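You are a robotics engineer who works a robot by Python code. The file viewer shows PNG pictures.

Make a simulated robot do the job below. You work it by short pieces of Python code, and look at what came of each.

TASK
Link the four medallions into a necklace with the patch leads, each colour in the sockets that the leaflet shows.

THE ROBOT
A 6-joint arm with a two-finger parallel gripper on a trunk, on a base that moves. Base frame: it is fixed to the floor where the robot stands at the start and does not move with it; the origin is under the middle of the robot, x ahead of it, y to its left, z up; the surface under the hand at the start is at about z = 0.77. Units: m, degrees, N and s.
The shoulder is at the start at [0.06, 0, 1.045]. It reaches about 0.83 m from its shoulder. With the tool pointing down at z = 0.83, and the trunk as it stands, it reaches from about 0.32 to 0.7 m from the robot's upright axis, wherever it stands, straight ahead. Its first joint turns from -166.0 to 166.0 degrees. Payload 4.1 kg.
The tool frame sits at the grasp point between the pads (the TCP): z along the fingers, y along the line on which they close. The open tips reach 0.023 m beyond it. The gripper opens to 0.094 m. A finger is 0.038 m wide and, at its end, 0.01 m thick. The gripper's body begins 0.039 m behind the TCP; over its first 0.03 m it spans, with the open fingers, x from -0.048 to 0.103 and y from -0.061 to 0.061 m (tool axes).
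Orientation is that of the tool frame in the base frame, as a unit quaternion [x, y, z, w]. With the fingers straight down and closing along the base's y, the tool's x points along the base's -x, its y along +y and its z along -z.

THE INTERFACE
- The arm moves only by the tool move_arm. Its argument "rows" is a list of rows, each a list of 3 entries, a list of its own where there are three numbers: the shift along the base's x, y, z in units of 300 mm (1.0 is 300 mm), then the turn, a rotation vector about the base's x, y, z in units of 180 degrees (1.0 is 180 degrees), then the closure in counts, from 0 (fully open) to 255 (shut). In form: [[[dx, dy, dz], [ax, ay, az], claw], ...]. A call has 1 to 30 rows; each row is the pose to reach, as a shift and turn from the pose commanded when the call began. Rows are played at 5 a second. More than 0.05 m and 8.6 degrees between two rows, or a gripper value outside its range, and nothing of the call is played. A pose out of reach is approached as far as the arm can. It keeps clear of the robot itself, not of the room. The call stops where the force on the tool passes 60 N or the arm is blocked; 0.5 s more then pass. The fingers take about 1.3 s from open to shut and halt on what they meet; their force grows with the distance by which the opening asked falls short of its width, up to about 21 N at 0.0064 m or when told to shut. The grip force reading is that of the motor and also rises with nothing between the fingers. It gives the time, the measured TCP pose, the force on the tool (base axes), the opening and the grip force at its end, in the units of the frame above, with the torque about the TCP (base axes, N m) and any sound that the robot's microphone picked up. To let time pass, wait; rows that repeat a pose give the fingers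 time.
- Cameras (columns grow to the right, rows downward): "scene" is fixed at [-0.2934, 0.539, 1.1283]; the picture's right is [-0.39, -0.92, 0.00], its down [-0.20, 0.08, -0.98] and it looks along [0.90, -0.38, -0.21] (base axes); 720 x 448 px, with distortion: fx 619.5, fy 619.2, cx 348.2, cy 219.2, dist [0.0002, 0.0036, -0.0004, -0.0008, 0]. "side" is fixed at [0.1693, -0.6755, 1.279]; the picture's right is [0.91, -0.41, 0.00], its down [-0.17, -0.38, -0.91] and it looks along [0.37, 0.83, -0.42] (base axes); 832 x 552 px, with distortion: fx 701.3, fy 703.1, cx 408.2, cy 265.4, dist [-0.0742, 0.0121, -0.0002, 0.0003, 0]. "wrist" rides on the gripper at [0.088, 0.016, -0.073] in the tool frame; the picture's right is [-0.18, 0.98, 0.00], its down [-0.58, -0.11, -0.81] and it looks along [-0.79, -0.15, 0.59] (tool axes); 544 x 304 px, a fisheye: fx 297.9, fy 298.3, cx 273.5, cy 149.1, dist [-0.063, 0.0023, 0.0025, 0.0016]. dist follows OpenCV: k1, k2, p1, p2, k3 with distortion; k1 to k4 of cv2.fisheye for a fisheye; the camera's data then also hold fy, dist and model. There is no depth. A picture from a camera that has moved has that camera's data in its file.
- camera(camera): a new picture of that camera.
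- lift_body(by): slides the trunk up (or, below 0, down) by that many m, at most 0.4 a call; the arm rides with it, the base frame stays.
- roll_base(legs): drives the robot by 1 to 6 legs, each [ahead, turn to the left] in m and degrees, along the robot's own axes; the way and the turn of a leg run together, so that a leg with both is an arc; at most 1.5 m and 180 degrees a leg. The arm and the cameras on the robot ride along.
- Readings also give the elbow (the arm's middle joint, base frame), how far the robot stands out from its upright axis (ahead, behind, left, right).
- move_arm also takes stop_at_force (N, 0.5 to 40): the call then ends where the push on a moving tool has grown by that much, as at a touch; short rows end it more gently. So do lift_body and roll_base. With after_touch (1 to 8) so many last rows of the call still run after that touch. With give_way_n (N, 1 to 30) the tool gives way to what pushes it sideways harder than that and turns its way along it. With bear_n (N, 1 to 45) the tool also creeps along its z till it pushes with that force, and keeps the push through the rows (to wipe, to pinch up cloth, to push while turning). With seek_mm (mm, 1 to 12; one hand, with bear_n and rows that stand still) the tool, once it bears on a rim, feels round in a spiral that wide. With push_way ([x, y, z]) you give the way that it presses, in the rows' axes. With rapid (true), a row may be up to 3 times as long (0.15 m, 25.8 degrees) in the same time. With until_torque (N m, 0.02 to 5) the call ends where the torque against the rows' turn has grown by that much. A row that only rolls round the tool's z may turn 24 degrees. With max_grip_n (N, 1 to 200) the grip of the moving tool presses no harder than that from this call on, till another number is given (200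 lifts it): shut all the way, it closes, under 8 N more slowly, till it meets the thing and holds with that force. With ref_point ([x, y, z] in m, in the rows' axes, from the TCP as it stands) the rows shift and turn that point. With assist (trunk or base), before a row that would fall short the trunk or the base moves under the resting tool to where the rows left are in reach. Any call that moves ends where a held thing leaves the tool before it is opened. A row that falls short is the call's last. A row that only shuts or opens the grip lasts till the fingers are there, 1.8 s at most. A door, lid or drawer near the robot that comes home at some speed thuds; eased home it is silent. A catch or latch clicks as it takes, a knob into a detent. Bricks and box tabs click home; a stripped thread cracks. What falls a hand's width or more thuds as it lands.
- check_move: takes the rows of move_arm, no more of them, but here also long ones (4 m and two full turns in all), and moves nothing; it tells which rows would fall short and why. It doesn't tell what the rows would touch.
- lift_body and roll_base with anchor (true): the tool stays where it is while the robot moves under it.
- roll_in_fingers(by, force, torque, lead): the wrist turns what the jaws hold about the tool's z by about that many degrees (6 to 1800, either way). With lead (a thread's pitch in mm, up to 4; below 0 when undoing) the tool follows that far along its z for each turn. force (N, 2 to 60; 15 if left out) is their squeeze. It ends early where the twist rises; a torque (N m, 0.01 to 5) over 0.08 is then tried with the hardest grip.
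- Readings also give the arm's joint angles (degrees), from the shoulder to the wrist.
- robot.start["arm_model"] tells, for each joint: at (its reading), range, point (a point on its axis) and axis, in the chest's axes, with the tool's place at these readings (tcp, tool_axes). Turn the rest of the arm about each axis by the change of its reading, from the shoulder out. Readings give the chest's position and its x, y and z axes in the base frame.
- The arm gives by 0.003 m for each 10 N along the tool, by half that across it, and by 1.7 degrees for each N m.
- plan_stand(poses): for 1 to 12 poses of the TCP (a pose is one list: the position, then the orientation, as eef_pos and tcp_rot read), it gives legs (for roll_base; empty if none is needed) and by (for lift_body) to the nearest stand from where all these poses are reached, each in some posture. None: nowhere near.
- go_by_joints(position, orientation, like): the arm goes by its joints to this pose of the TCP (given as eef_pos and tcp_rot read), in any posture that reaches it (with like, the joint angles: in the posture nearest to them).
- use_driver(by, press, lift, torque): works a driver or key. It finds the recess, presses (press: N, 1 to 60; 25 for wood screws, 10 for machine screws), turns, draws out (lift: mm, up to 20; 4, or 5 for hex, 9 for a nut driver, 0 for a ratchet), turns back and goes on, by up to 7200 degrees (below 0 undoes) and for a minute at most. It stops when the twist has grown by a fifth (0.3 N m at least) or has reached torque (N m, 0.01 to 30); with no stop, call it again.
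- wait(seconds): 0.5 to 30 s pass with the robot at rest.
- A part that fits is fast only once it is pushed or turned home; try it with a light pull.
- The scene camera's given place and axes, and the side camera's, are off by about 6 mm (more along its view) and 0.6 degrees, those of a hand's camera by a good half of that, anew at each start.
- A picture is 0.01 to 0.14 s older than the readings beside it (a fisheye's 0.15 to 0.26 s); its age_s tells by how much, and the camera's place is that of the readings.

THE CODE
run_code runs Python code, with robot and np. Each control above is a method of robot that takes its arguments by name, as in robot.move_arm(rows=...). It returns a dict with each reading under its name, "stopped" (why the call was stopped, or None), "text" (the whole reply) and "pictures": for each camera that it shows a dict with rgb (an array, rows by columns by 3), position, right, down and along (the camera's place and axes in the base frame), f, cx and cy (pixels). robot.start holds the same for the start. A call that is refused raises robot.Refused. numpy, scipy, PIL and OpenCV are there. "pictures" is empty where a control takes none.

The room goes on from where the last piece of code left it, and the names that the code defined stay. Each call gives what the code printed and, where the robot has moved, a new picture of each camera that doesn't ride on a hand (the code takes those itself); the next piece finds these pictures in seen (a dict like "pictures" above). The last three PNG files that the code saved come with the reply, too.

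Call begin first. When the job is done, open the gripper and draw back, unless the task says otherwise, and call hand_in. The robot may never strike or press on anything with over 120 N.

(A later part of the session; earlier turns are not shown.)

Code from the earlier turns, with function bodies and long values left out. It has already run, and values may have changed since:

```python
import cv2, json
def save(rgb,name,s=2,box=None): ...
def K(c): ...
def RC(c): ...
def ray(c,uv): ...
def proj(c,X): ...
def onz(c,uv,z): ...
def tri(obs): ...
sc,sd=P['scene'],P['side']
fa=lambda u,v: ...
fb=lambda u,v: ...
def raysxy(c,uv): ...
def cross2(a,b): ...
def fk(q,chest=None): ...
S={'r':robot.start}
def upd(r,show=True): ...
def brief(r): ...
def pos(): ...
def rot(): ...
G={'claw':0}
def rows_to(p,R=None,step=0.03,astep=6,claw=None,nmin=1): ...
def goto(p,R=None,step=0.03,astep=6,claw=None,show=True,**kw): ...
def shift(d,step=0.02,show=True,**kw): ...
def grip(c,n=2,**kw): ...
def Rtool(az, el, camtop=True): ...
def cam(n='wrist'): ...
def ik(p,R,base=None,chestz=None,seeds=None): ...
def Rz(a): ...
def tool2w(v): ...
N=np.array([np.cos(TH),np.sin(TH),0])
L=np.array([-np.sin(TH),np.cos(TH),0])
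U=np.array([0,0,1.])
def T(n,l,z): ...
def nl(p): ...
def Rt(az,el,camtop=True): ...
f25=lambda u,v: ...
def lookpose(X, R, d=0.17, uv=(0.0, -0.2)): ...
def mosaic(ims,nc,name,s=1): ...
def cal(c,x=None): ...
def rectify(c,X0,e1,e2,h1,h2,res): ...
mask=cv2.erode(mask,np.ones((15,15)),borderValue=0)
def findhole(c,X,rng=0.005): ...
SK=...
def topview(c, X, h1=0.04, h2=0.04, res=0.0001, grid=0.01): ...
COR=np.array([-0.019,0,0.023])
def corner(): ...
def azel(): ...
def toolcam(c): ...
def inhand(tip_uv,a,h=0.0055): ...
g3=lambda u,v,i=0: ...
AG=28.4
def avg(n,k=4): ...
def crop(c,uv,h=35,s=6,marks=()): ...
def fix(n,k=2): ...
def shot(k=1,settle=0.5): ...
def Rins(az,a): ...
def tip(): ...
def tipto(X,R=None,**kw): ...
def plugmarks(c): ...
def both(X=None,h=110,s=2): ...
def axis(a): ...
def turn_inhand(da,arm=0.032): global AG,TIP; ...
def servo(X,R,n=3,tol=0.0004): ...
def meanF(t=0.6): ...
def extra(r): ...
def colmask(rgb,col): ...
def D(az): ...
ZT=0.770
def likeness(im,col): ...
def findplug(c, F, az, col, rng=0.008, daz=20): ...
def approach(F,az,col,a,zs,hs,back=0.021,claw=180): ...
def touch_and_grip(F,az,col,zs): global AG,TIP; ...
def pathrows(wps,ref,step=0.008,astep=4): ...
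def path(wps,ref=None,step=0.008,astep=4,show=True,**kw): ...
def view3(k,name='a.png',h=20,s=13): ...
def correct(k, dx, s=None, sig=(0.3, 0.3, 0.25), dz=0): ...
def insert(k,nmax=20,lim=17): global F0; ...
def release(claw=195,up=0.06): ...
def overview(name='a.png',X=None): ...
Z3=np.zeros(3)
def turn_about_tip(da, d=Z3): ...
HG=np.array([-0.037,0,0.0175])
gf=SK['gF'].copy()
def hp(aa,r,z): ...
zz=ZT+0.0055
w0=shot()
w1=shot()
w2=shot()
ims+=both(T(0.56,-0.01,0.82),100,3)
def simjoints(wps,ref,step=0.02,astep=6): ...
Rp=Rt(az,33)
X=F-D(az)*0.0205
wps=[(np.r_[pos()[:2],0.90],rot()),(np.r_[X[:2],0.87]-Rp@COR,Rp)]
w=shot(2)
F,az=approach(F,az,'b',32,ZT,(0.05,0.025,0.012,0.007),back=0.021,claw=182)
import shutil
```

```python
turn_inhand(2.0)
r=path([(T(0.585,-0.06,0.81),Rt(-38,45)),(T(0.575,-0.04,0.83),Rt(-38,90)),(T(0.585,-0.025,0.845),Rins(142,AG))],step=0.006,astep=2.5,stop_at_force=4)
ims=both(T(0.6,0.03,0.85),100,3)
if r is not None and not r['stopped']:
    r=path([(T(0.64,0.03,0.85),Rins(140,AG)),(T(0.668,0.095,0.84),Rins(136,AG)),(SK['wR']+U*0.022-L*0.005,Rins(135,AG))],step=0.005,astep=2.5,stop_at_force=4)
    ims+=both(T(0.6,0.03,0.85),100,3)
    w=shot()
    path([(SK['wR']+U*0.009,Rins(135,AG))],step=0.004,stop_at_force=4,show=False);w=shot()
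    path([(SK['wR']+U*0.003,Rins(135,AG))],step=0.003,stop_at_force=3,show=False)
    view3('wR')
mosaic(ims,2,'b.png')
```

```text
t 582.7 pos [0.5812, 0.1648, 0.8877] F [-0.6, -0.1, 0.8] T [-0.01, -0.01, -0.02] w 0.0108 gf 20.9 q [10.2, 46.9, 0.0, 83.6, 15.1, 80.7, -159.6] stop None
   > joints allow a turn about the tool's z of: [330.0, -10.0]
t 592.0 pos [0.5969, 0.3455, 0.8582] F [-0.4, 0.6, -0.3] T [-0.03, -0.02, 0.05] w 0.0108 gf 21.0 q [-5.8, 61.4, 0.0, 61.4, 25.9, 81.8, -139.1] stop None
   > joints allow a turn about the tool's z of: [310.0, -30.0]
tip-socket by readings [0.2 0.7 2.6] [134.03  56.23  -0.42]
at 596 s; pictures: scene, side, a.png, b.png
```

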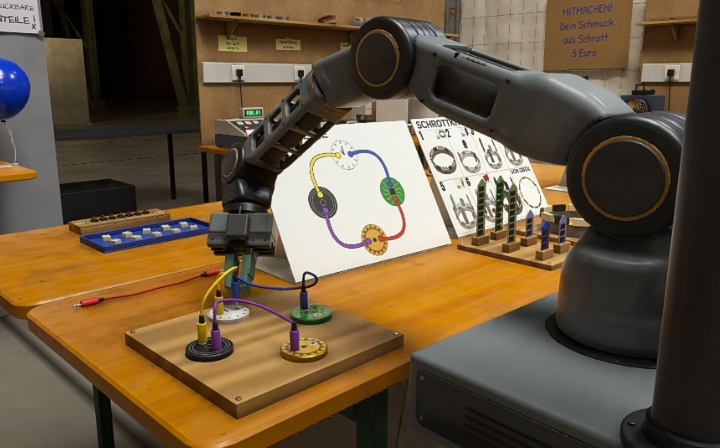

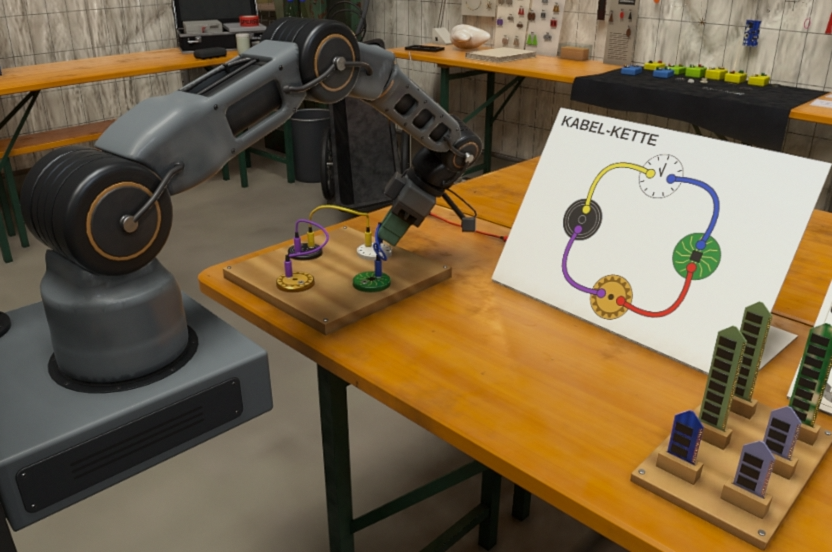

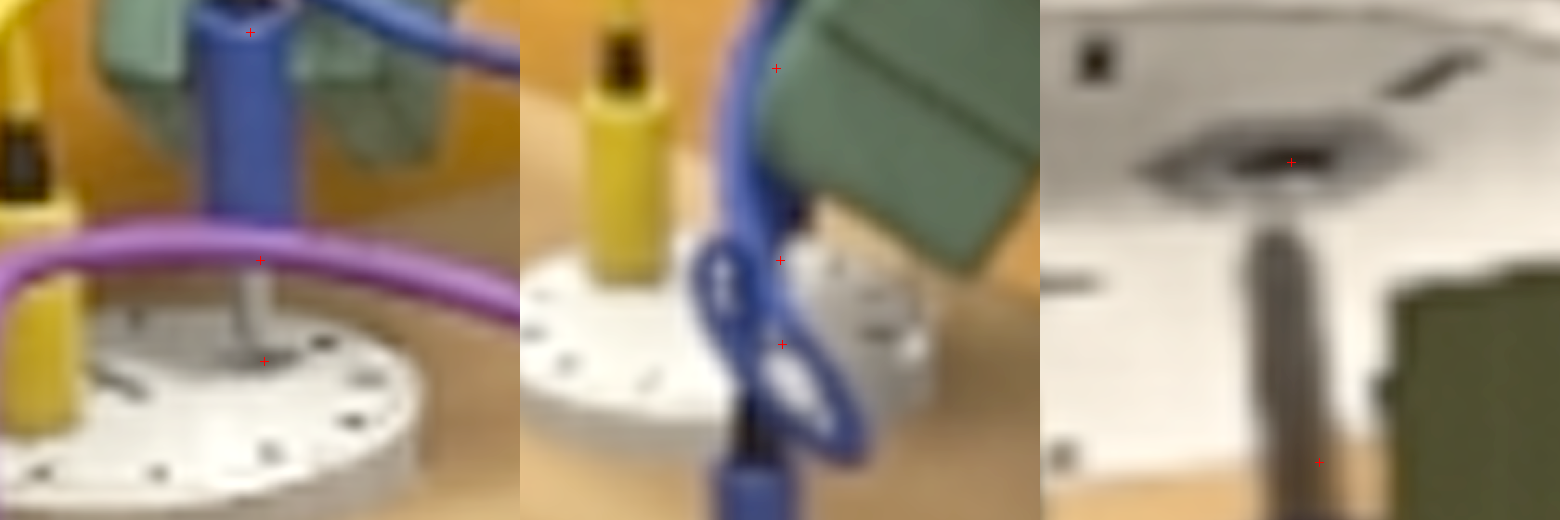

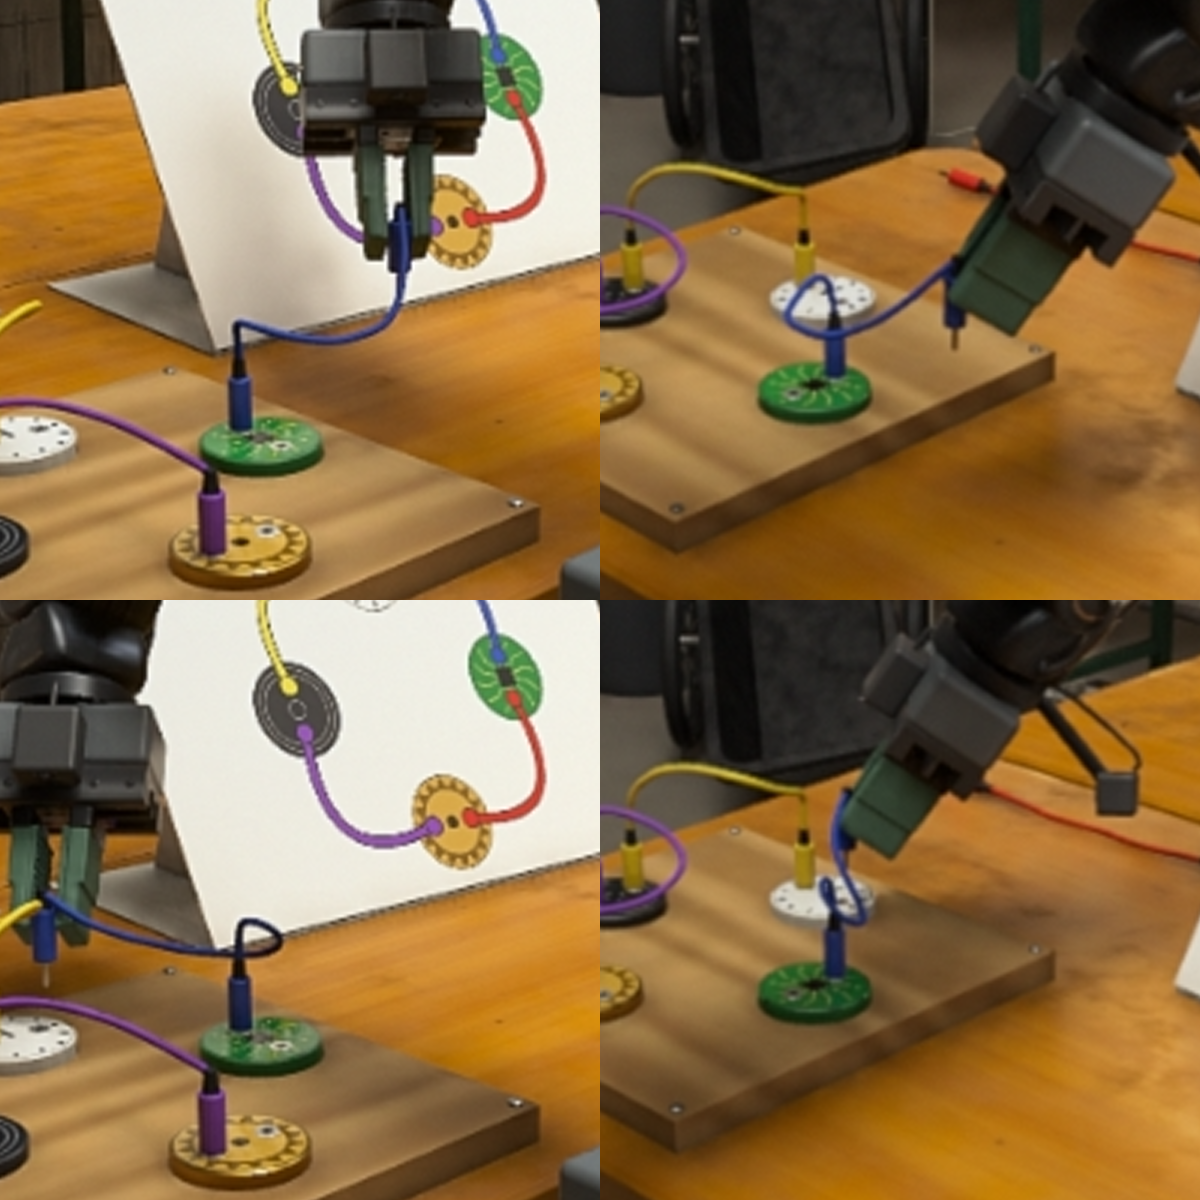

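```python
off=D(-45)*0.012+U*0.003
shift(off,step=0.003,show=False)
SK['tmp']=SK['wR']+D(-45)*0.012
view3('tmp')
```

```text
tip-socket by readings [0.9 1.2 5. ] [134.13  56.08  -0.34]
at 598 s; pictures: scene, side, a.png
```

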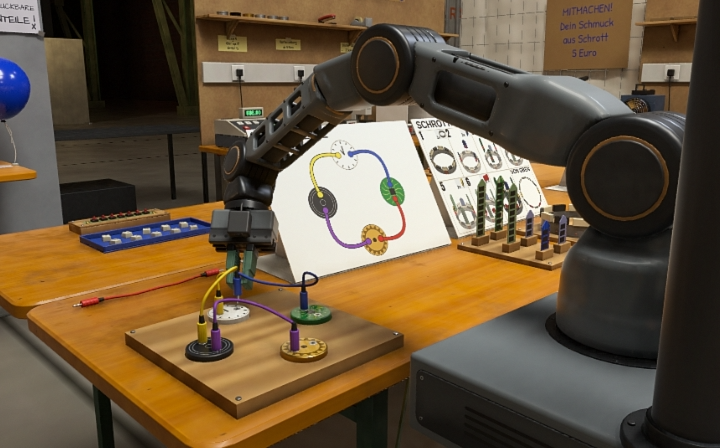

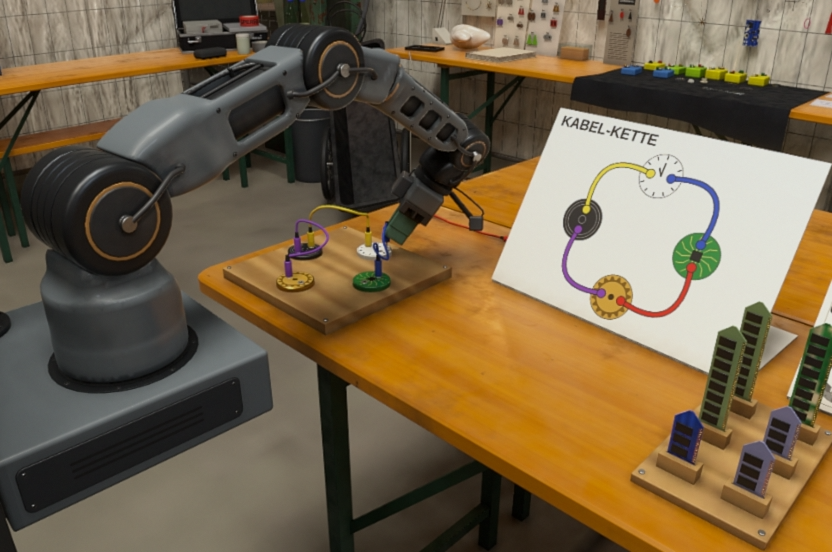

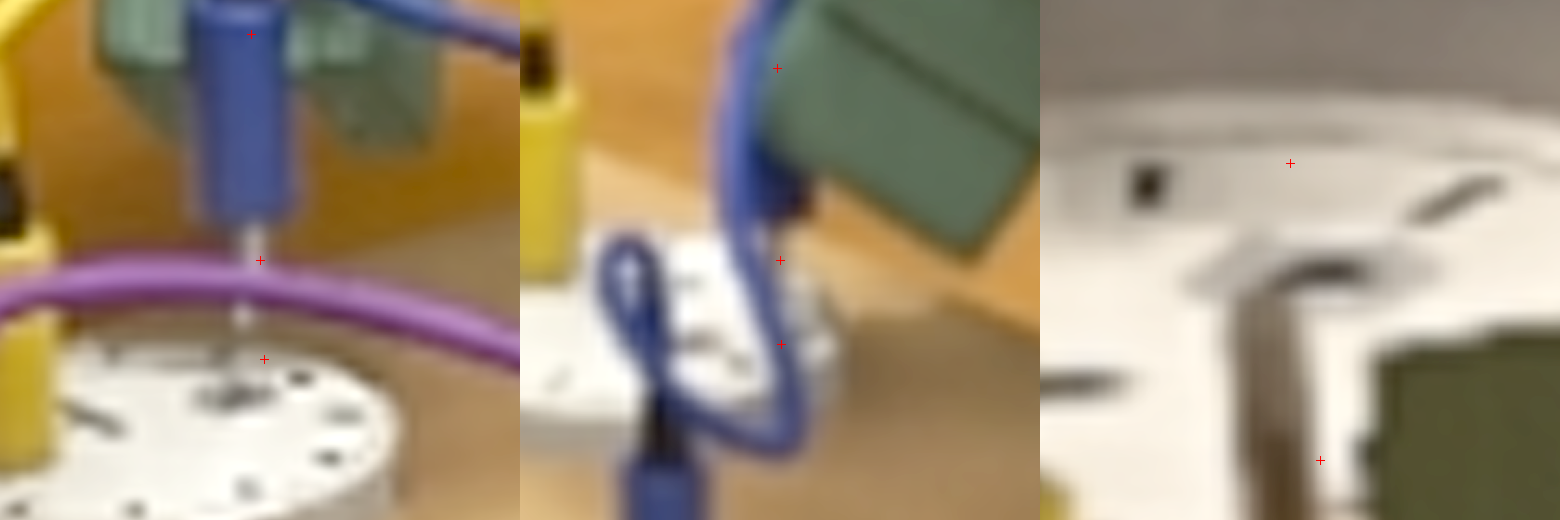

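```python
b=G['v3'][1];uv=proj(b,SK['tmp']+U*0.012);print((proj(b,SK['wR'])-uv+20)*13+[520,0])
shift(-off-U*0.0005,step=0.003,show=False)
view3('wR','b.png')
correct('wR',(4,5,9))
view3('wR')
```

```text
[690.4307 343.2011]
tip-socket by readings [1. 1. 3.] [134.14  56.05  -0.27]
shift mm [ 0.1635 -0.7389] res [ 0.2338 -0.0991 -0.0656]
tip-socket by readings [1.  1.  2.9] [134.15  56.05  -0.26]
at 600 s; pictures: scene, side, b.png, a.png
```

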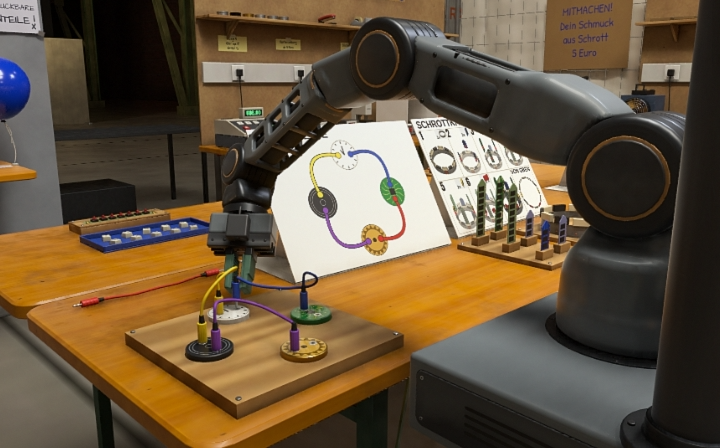

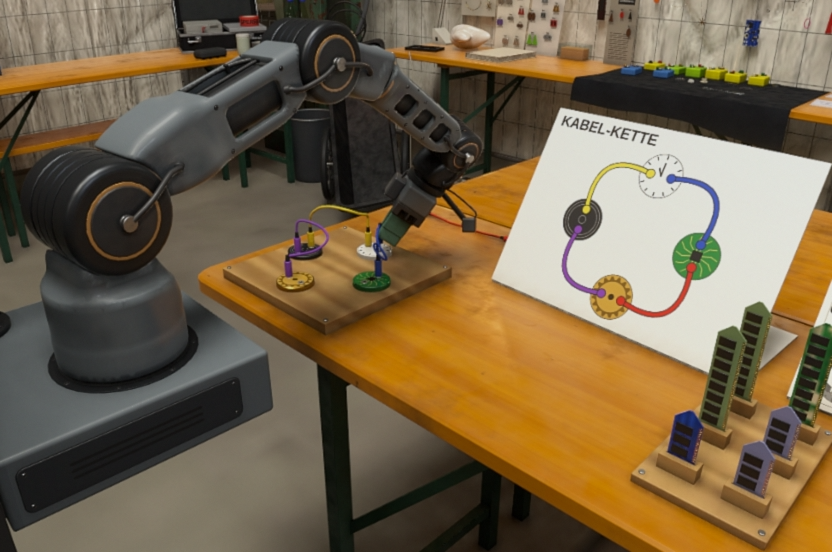

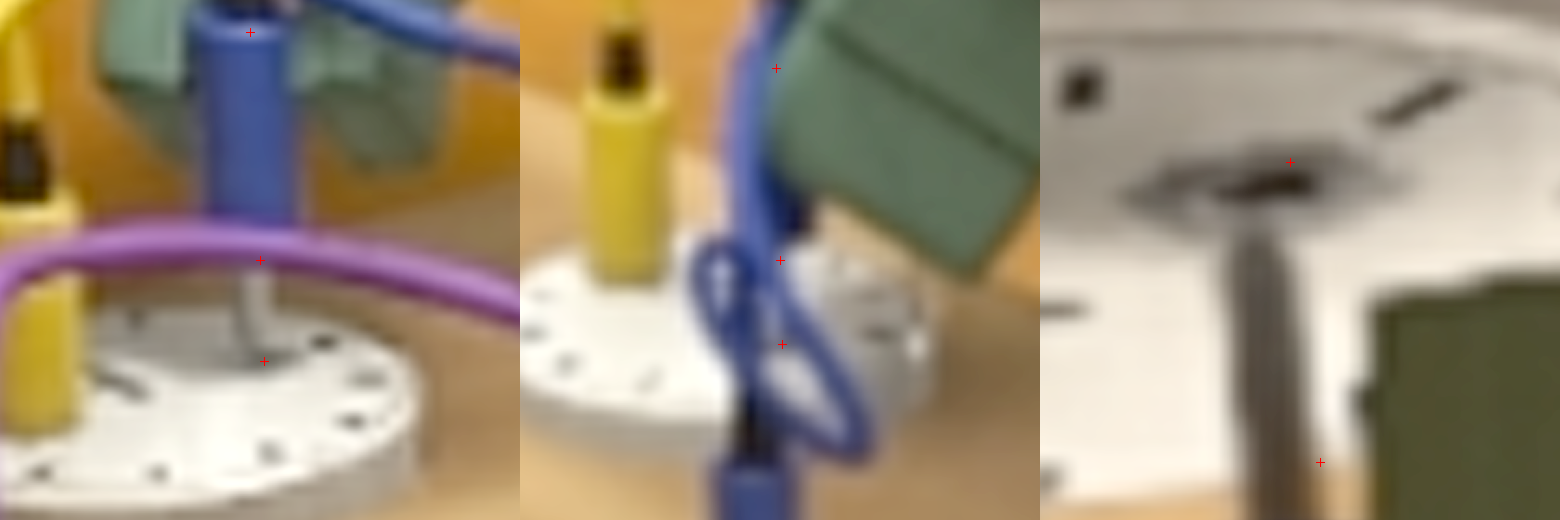

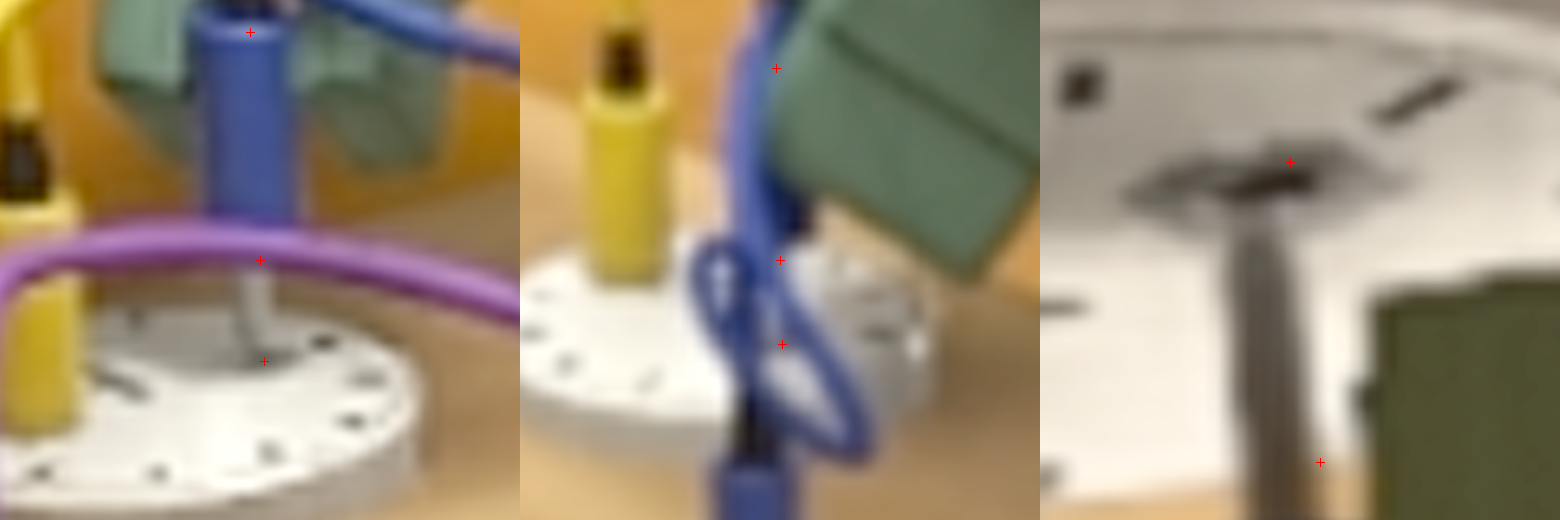

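```python
ok=insert('wR');print(ok)
view3('wR')
if ok:
    release(up=0.09);overview('c.png',T(0.58,0.13,0.82))
```

```text
0 cmd 1.6 z 1.3 [0.7 0.5 0.1] []
1 cmd 0.3 z 0.4 [-0.   0.  -0.4] []
2 cmd -1.0 z -1.3 [-0.5 -1.2  0.8] []
3 cmd -2.3 z -1.9 [-0.7 -1.   1.8] []
4 cmd -3.6 z -4.3 [-0.8 -0.2  3.1] []
5 cmd -4.9 z -3.5 [-0.4 -0.3  3.9] []
6 cmd -6.2 z -4.9 [-0.6 -0.3  2.9] []
7 cmd -7.5 z -6.1 [-0.3 -0.3  3.5] []
8 cmd -8.8 z -7.0 [-0.8 -0.1  5.8] []
9 cmd -10.1 z -7.4 [-1.1  0.   7. ] []
10 cmd -11.4 z -7.6 [-0.6  0.2  8.7] []
11 cmd -12.7 z -8.9 [-0.9 -0.  10.5] []
12 cmd -14.0 z -9.9 [ 0.8 -1.2  8.7] []
13 cmd -15.3 z -12.1 [-0.5 -0.2  8.6] ['heard: snap']
True
tip-socket by readings [  0.5   0.3 -12.4] [134.54  55.7   -0.15]
[-0.1  0.4  5.2] [] [-0.5 -0.1  5.3] [] [-0.  -0.2  1.2] [] t 622.2 pos [0.5942, 0.3497, 0.824] F [0.0, -1.1, 0.3] T [0.01, 0.0, 0.01] w 0.0219 gf 0.1 q [-6.3, 64.7, 0.0, 61.2, 26.5, 78.2, -140.0] stop None
   > mean force: [0.05, 0.15, -0.11]
   > joints allow a turn about the tool's z of: [310.0, -30.0]
t 625.5 pos [0.6099, 0.3406, 0.9385] F [-0.5, 0.5, -1.0] T [0.0, -0.01, 0.02] w 0.0219 gf 0.1 q [-5.1, 55.7, 0.0, 57.6, 25.3, 90.1, -135.4] stop None
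   > joints allow a turn about the tool's z of: [300.0, -30.0]
at 626 s; pictures: scene, side, a.png, c.png
```

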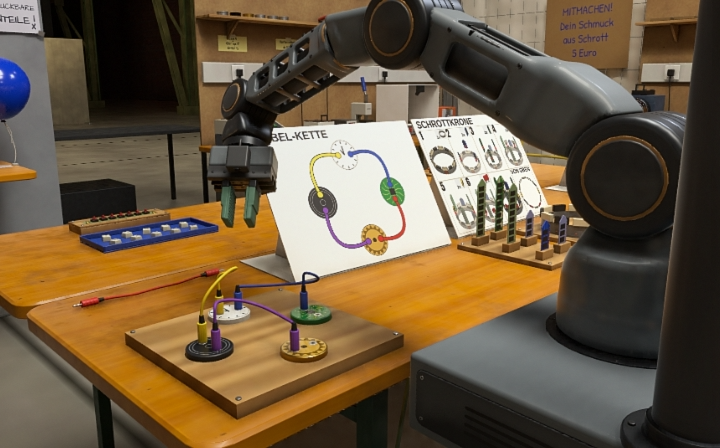

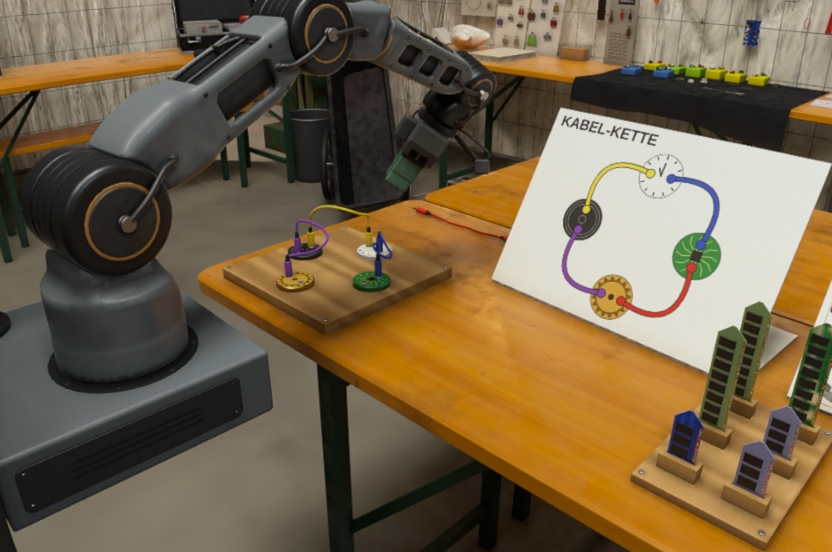

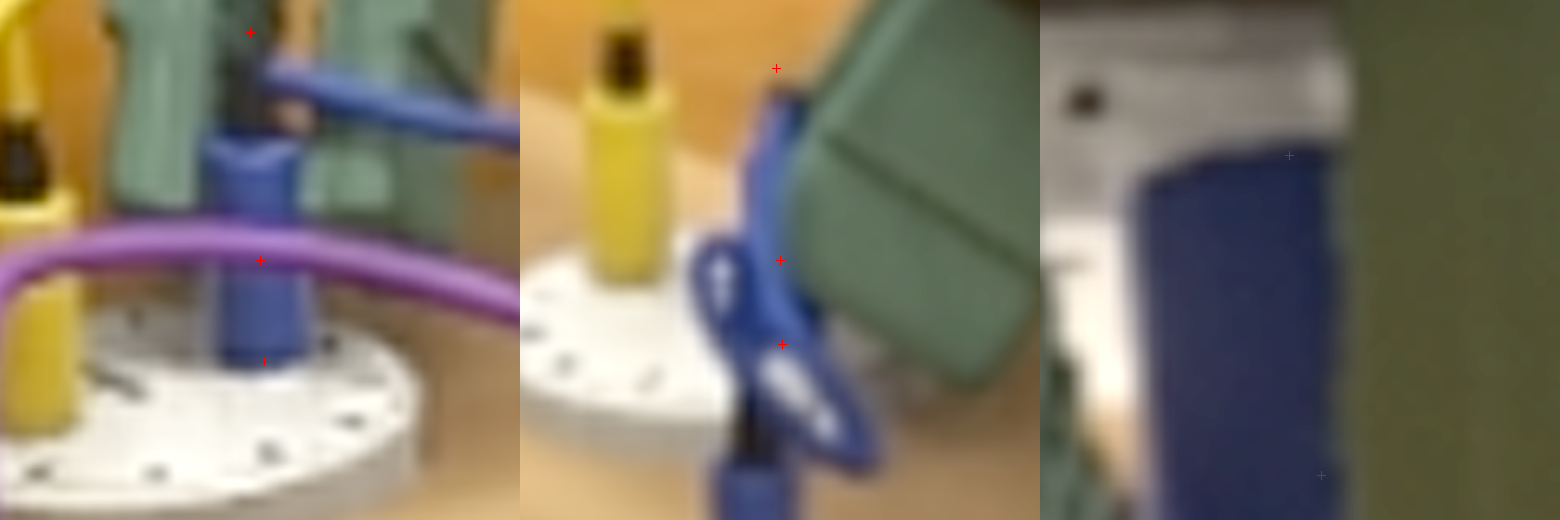

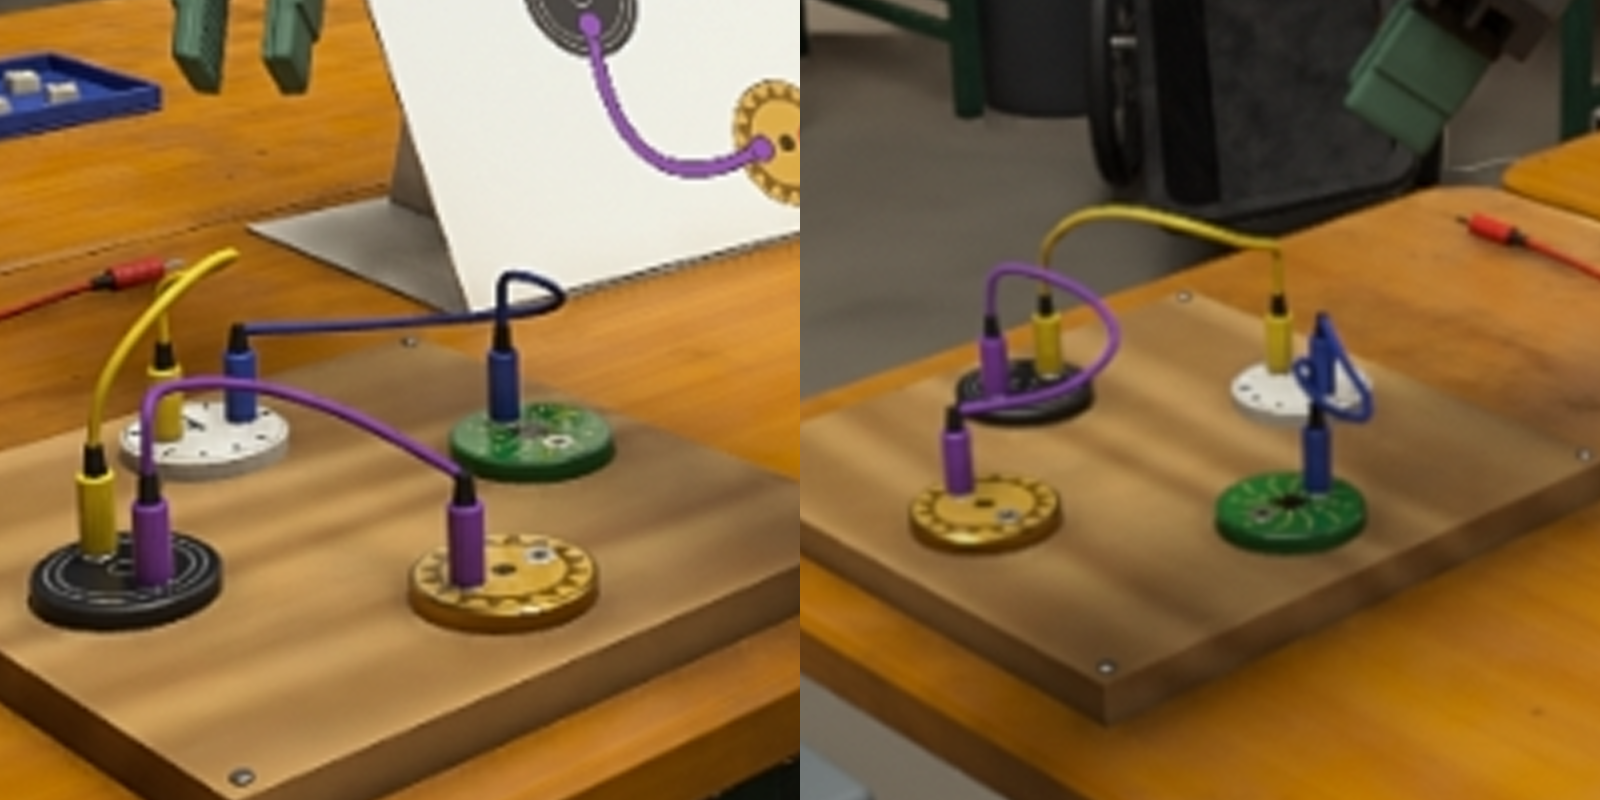

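```python
G['claw']=0
path([(T(0.56,0.10,1.06),Rt(100,90,False)),(T(0.52,0.10,1.10),Rt(10,100,False))],Z3,step=0.03,astep=6)
SH=np.array(S['r']['chest position'])+N*0.06;SH[2]=0
FV=[]
for ang,rz in [(50,50),(90,90),(90,170),(90,215),(90,10)]:
    r=path([(SH+D(ang)*0.42+U*1.12,Rt(rz,100,False))] if rz!=10 else [(SH+D(ang)*0.42+U*1.12,Rt(110,100,False)),(SH+D(ang)*0.42+U*1.12,Rt(rz,100,False))],Z3,step=0.03,astep=7,show=False)
    FV.append(shot())
mosaic([c['rgb'] for c in FV],2,'a.png',1.5)
```

```text
t 631.0 pos [0.4561, 0.2711, 1.1001] F [0.3, 0.3, 0.6] T [-0.04, -0.03, 0.01] w 0.0939 gf 0.0 q [-15.9, 7.3, 0.0, 100.8, 0.8, 81.8, 5.3] stop None
   > joints allow a turn about the tool's z of: [160.0, -170.0]
at 649 s; pictures: scene, side, a.png
```

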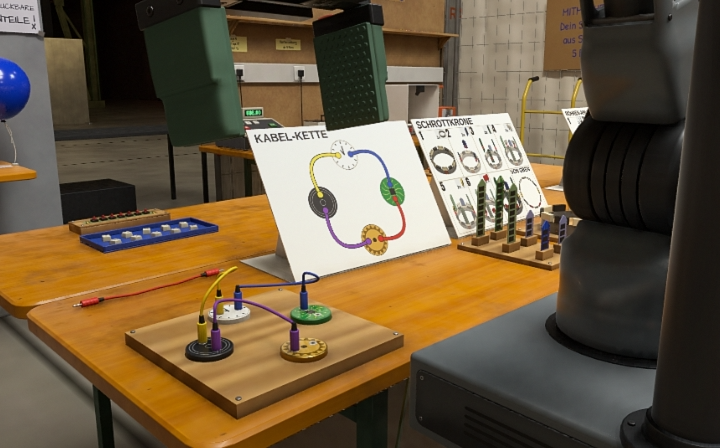

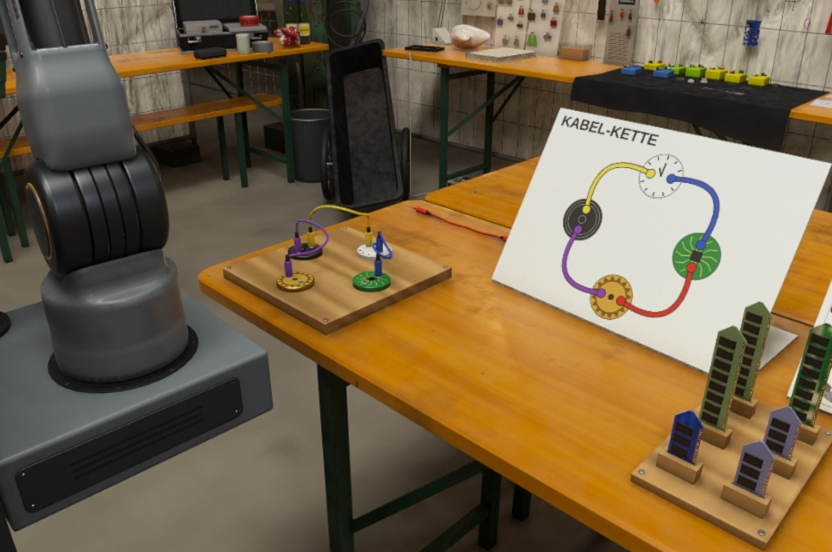

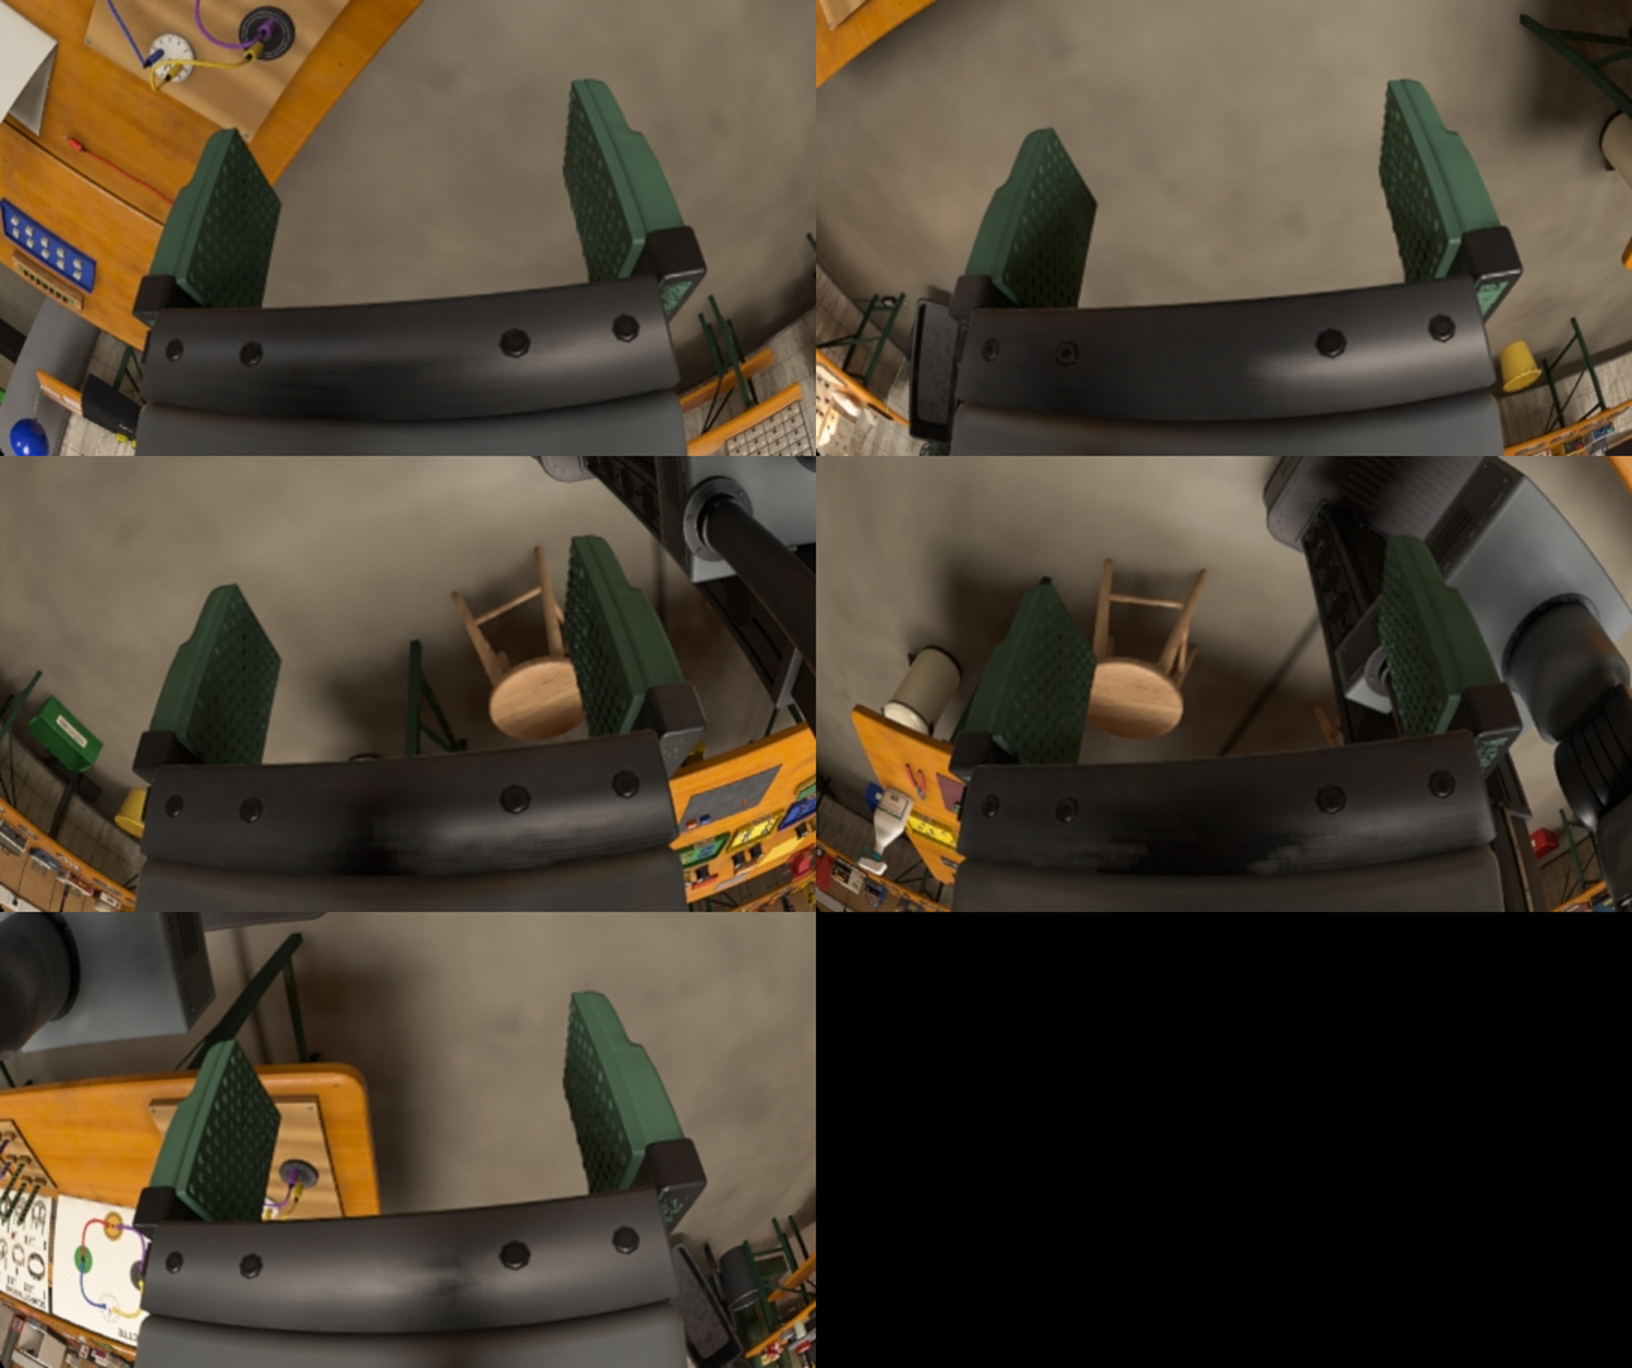

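```python
def fv(i,u,v): return np.array([(u-816*(i%2))/1.5,(v-456*(i//2))/1.5])
for nm,i,p,z in [('stool leg',2,(538,548),0),('stool leg',2,(455,593),0),('stool leg',3,(1109,560),0),('stool leg',3,(1203,571),0),('table2 foot',2,(415,641),0),
                 ('table foot',4,(297,934),0),('table foot2',4,(312,1060),0),('truck',4,(680,1240),0),('truck',1,(935,300),0),('base corner',3,(1268,515),0.15),('platform',3,(1530,480),0.8),('table2 corner',3,(853,712),0.77)]:
    print(nm,nl(onz(FV[i],fv(i,*p),z)))
b=fix('side')
for p in [(345,215),(405,205)]: print('truck side',nl(onz(b,p,0)))
for p in [(272,409),(266,346),(10,528)]: print('platform',p,nl(onz(b,p,0.79)),nl(onz(b,p,0.87)))
print(S['r']['stands out'],S['r']['robot x, y, heading'],S['r']['chest position'])
# floor map
res=0.004;ns=np.arange(1.6,-1.0,-res);ls=np.arange(1.8,-0.6,-res);LL,NN=np.meshgrid(ls,ns)
X=NN[...,None]*N+LL[...,None]*L;acc=np.zeros(NN.shape+(3,));wt=np.zeros(NN.shape)
for c in FV:
    uv=proj(c,X.reshape(-1,3)).reshape(NN.shape+(2,)).astype(np.float32)
    im=cv2.remap(c['rgb'],uv[...,0],uv[...,1],cv2.INTER_LINEAR);m=cv2.remap(mask,uv[...,0],uv[...,1],cv2.INTER_NEAREST)
    acc+=im*m[...,None];wt+=m
M=np.ascontiguousarray((acc/np.maximum(wt,1)[...,None]).astype(np.uint8))
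q=lambda n,l:(int((1.8-l)/res),int((1.6-n)/res))
cv2.rectangle(M,q(0.406,0.354),q(1.5,-0.6),(0,255,255),1)
for n,l in [(0.1,0),(0,0),(0,0.75),(0.8,0.75)]: cv2.circle(M,q(n,l),int(0.36/res),(255,0,0),1)
save(M,'a.png',1.5)
```

```text
stool leg [-0.453   0.2511  0.    ]
stool leg [-0.5402  0.5449  0.    ]
stool leg [-0.5315  0.544   0.    ]
stool leg [-0.4477  0.2553  0.    ]
table2 foot [-0.6885  0.7323  0.    ]
table foot [0.4649 0.0565 0.    ]
table foot2 [0.9164 0.0519 0.    ]
truck [2.07   2.0054 0.    ]
truck [2.2705 1.8837 0.    ]
base corner [-0.1366  0.1988  0.15  ]
platform [0.2861 0.1302 0.8   ]
table2 corner [-0.634   1.0067  0.77  ]
truck side [2.0419 2.0005 0.    ]
truck side [2.3701 1.8964 0.    ]
platform (272, 409) [ 0.276  -0.1017  0.79  ] [ 0.2196 -0.1987  0.87  ]
platform (266, 346) [0.3484 0.0211 0.79  ] [ 0.28   -0.0961  0.87  ]
platform (10, 528) [-0.009  -0.0911  0.79  ] [-0.0183 -0.1898  0.87  ]
[0.257, 0.258, 0.487, 0.268] [0.0956, 0.0315, 19.4] [0.0932, 0.0322, 1.0387]
at 649 s; pictures: a.png
```

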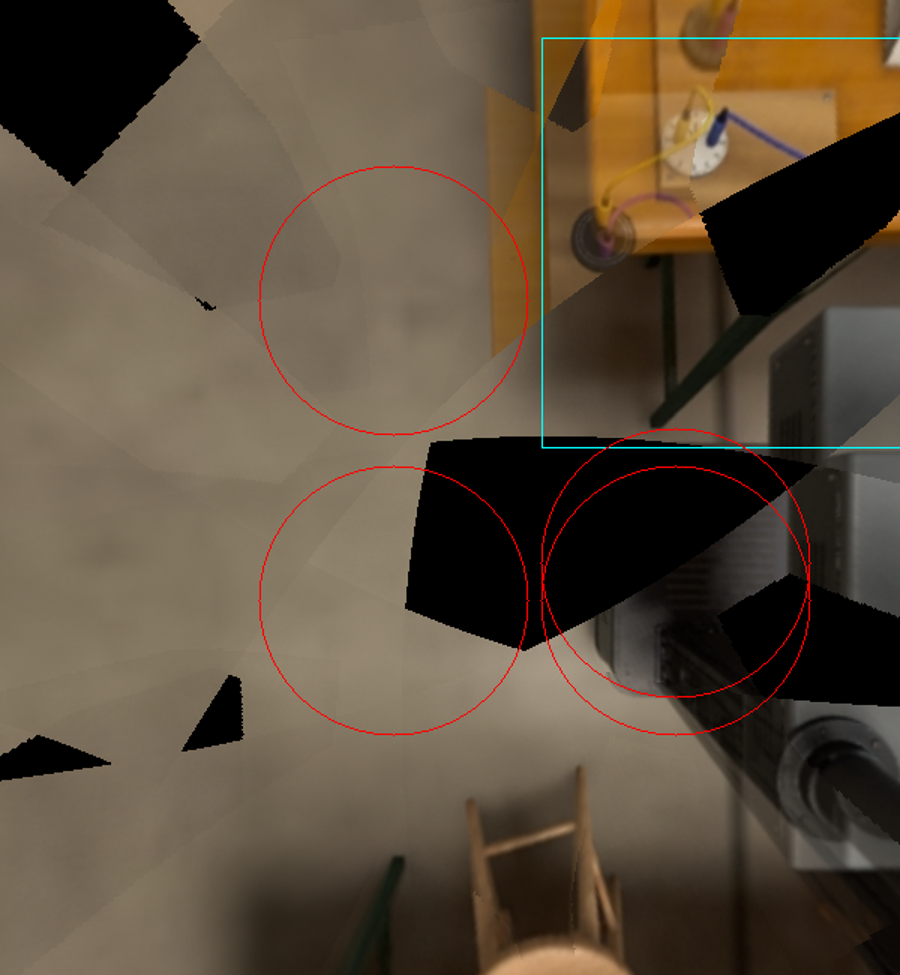

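```python
print(nl(onz(FV[0],fv(0,75,144),0.7755)))
a=fix('scene')
for p in [(79,305),(96,301),(205,274),(221,270)]: print(nl(onz(a,p,0.7755)))
Rp=Rt(90,30);X=T(0.888,0.262,ZT)-Rp@COR
for n,l,h in [(0.62,0.70,-90),(0.62,0.70,-60),(0.55,0.68,-55),(0.70,0.70,-90),(0.5,0.67,0),(0.55,0.67,0),(0.6,0.67,0)]:
    p=T(n,l,0);print((n,l,h),ik(X,Rp,base=(p[0],p[1],h+19.6)))
```

```text
[0.8959 0.0548 0.7755]
[0.8856 0.2948 0.7755]
[0.8858 0.2681 0.7755]
[0.8947 0.0668 0.7755]
[0.8964 0.0322 0.7755]
(0.62, 0.7, -90) [array([-26.3,  79.5,   0. ,  47.5,  23.9, 108.6,  22. ]), array([ -26.3,   79.5,    0. ,   47.4, -156.1, -108.6, -158. ])]
(0.62, 0.7, -60) [array([  6.6,  78.1,   0. ,  50.4,  21.2, 108.1,  19.1]), array([   6.6,   78.1,    0. ,   50.4, -158.8, -108.1, -160.9])]
(0.55, 0.68, -55) [array([  5.3,  82.1,   0. ,  42.2,  27.1, 109.9,  25.8]), array([   5.3,   82.1,    0. ,   42.1, -152.9, -109.9, -154.2])]
(0.7, 0.7, -90) [array([-19.1,  72.6,   0. ,  62.2,  17. , 103.3,  13.9]), array([ -19.1,   72.6,    0. ,   62.2, -163.1, -103.3, -166.2])]
(0.5, 0.67, 0) []
(0.55, 0.67, 0) []
(0.6, 0.67, 0) [array([ 68.3,  82.9,   0. ,  40.5,  20.4, 113.4,  19.7]), array([  68.3,   82.9,    0. ,   40.5, -159.6, -113.4, -160.3])]
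at 649 s; pictures: none, as the robot has not moved
```

```python
r=path([(T(0.30,0.30,1.10),Rt(90,90,False)),(T(0.30,0.30,1.08),Rt(150,58,False))],Z3,step=0.03,astep=6)
w=shot()
im=np.ascontiguousarray(w['rgb'].copy());uv=proj(w,sc['position']);print(uv)
cv2.circle(im,tuple(np.round(uv).astype(int)),25,(255,0,0),1);save(im,'a.png',2)
```

```text
t 654.9 pos [0.1822, 0.3821, 1.0802] F [-0.5, -0.2, 0.8] T [-0.01, -0.02, -0.01] w 0.0939 gf 0.1 q [-48.9, -2.4, 0.0, 119.6, 33.2, 73.2, -114.8] stop None
   > joints allow a turn about the tool's z of: [280.0, -50.0]
[276.5661 188.2468]
at 655 s; pictures: scene, side, a.png
```

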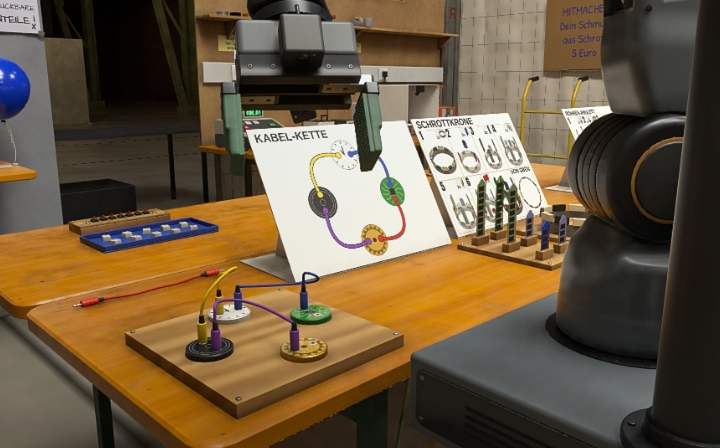

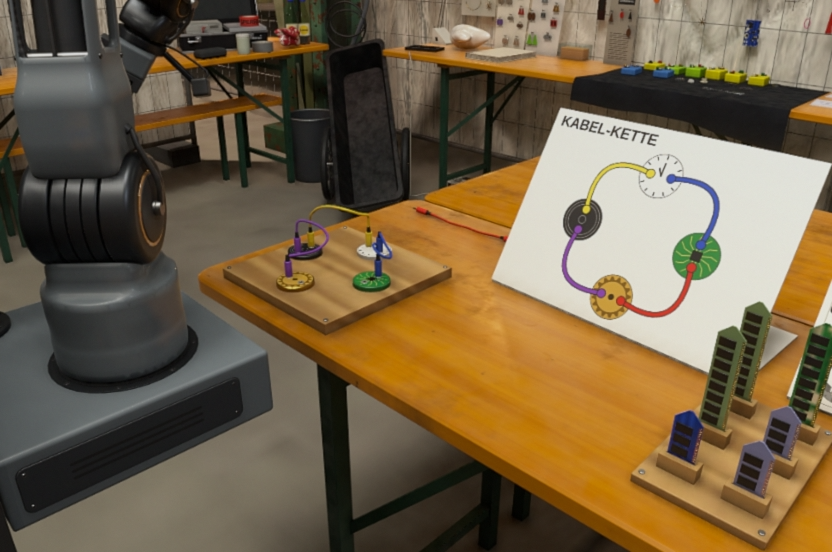

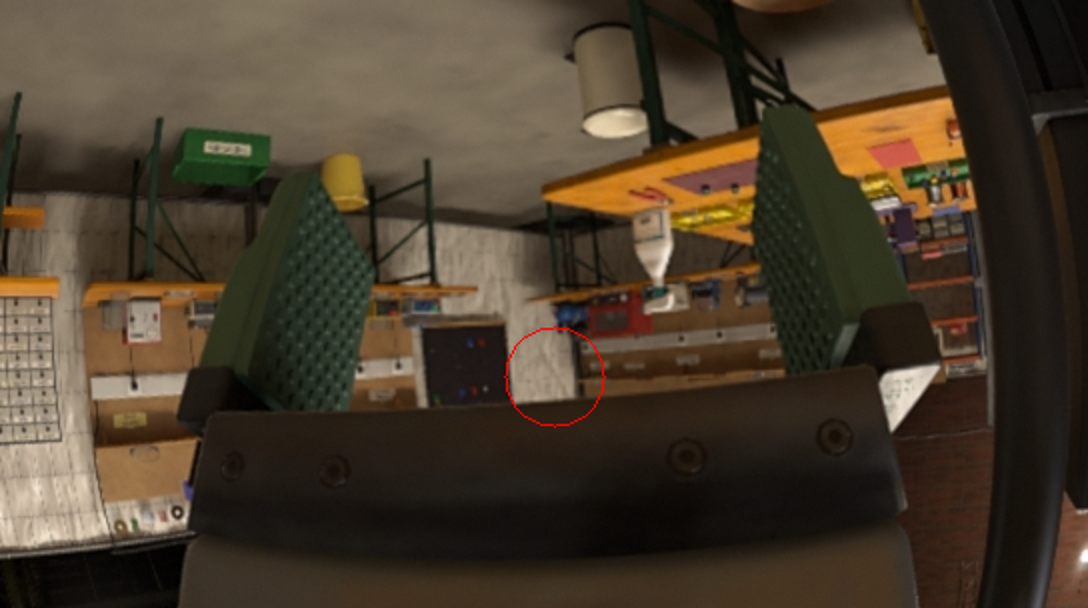

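```python
path([(T(0.36,0.25,1.10),Rt(90,90,False)),(T(0.47,0.08,1.10),Rt(10,90,False)),(T(0.49,0.0,1.10),Rt(0,90,False))],Z3,step=0.03,astep=6)
def base():
    x,y,h=S['r']['robot x, y, heading'];q=nl([x,y,0]);return np.array([q[0],q[1],(h-19.6+180)%360-180])
def drive(legs):
    r=upd(robot.roll_base(legs=legs),False);print(base(),r['stopped'],extra(r),r['stands out']);return r
r=drive([[-0.09,0]])
if not r['stopped']: r=drive([[0,90-base()[2]]])
if not r['stopped']: r=drive([[0.76-base()[1],0]])
if not r['stopped']: r=drive([[0,-base()[2]]])
```

```text
t 662.0 pos [0.46, 0.1653, 1.0999] F [0.1, -0.2, -0.1] T [0.02, -0.03, -0.01] w 0.0939 gf 0.0 q [-0.7, -6.3, 0.0, 115.2, 0.3, 71.1, 0.3] stop None
   > joints allow a turn about the tool's z of: [170.0, -170.0]
[ 0.0055  0.0007 -0.4   ] None [] [0.44, 0.261, 0.278, 0.268]
[ 0.008  -0.0003 90.    ] None [] [0.441, 0.257, 0.278, 0.268]
[ 0.0082  0.756  89.7   ] None [] [0.441, 0.258, 0.278, 0.268]
[ 0.01    0.7527 -1.8   ] None [] [0.441, 0.261, 0.278, 0.268]
at 676 s; pictures: scene, side
```

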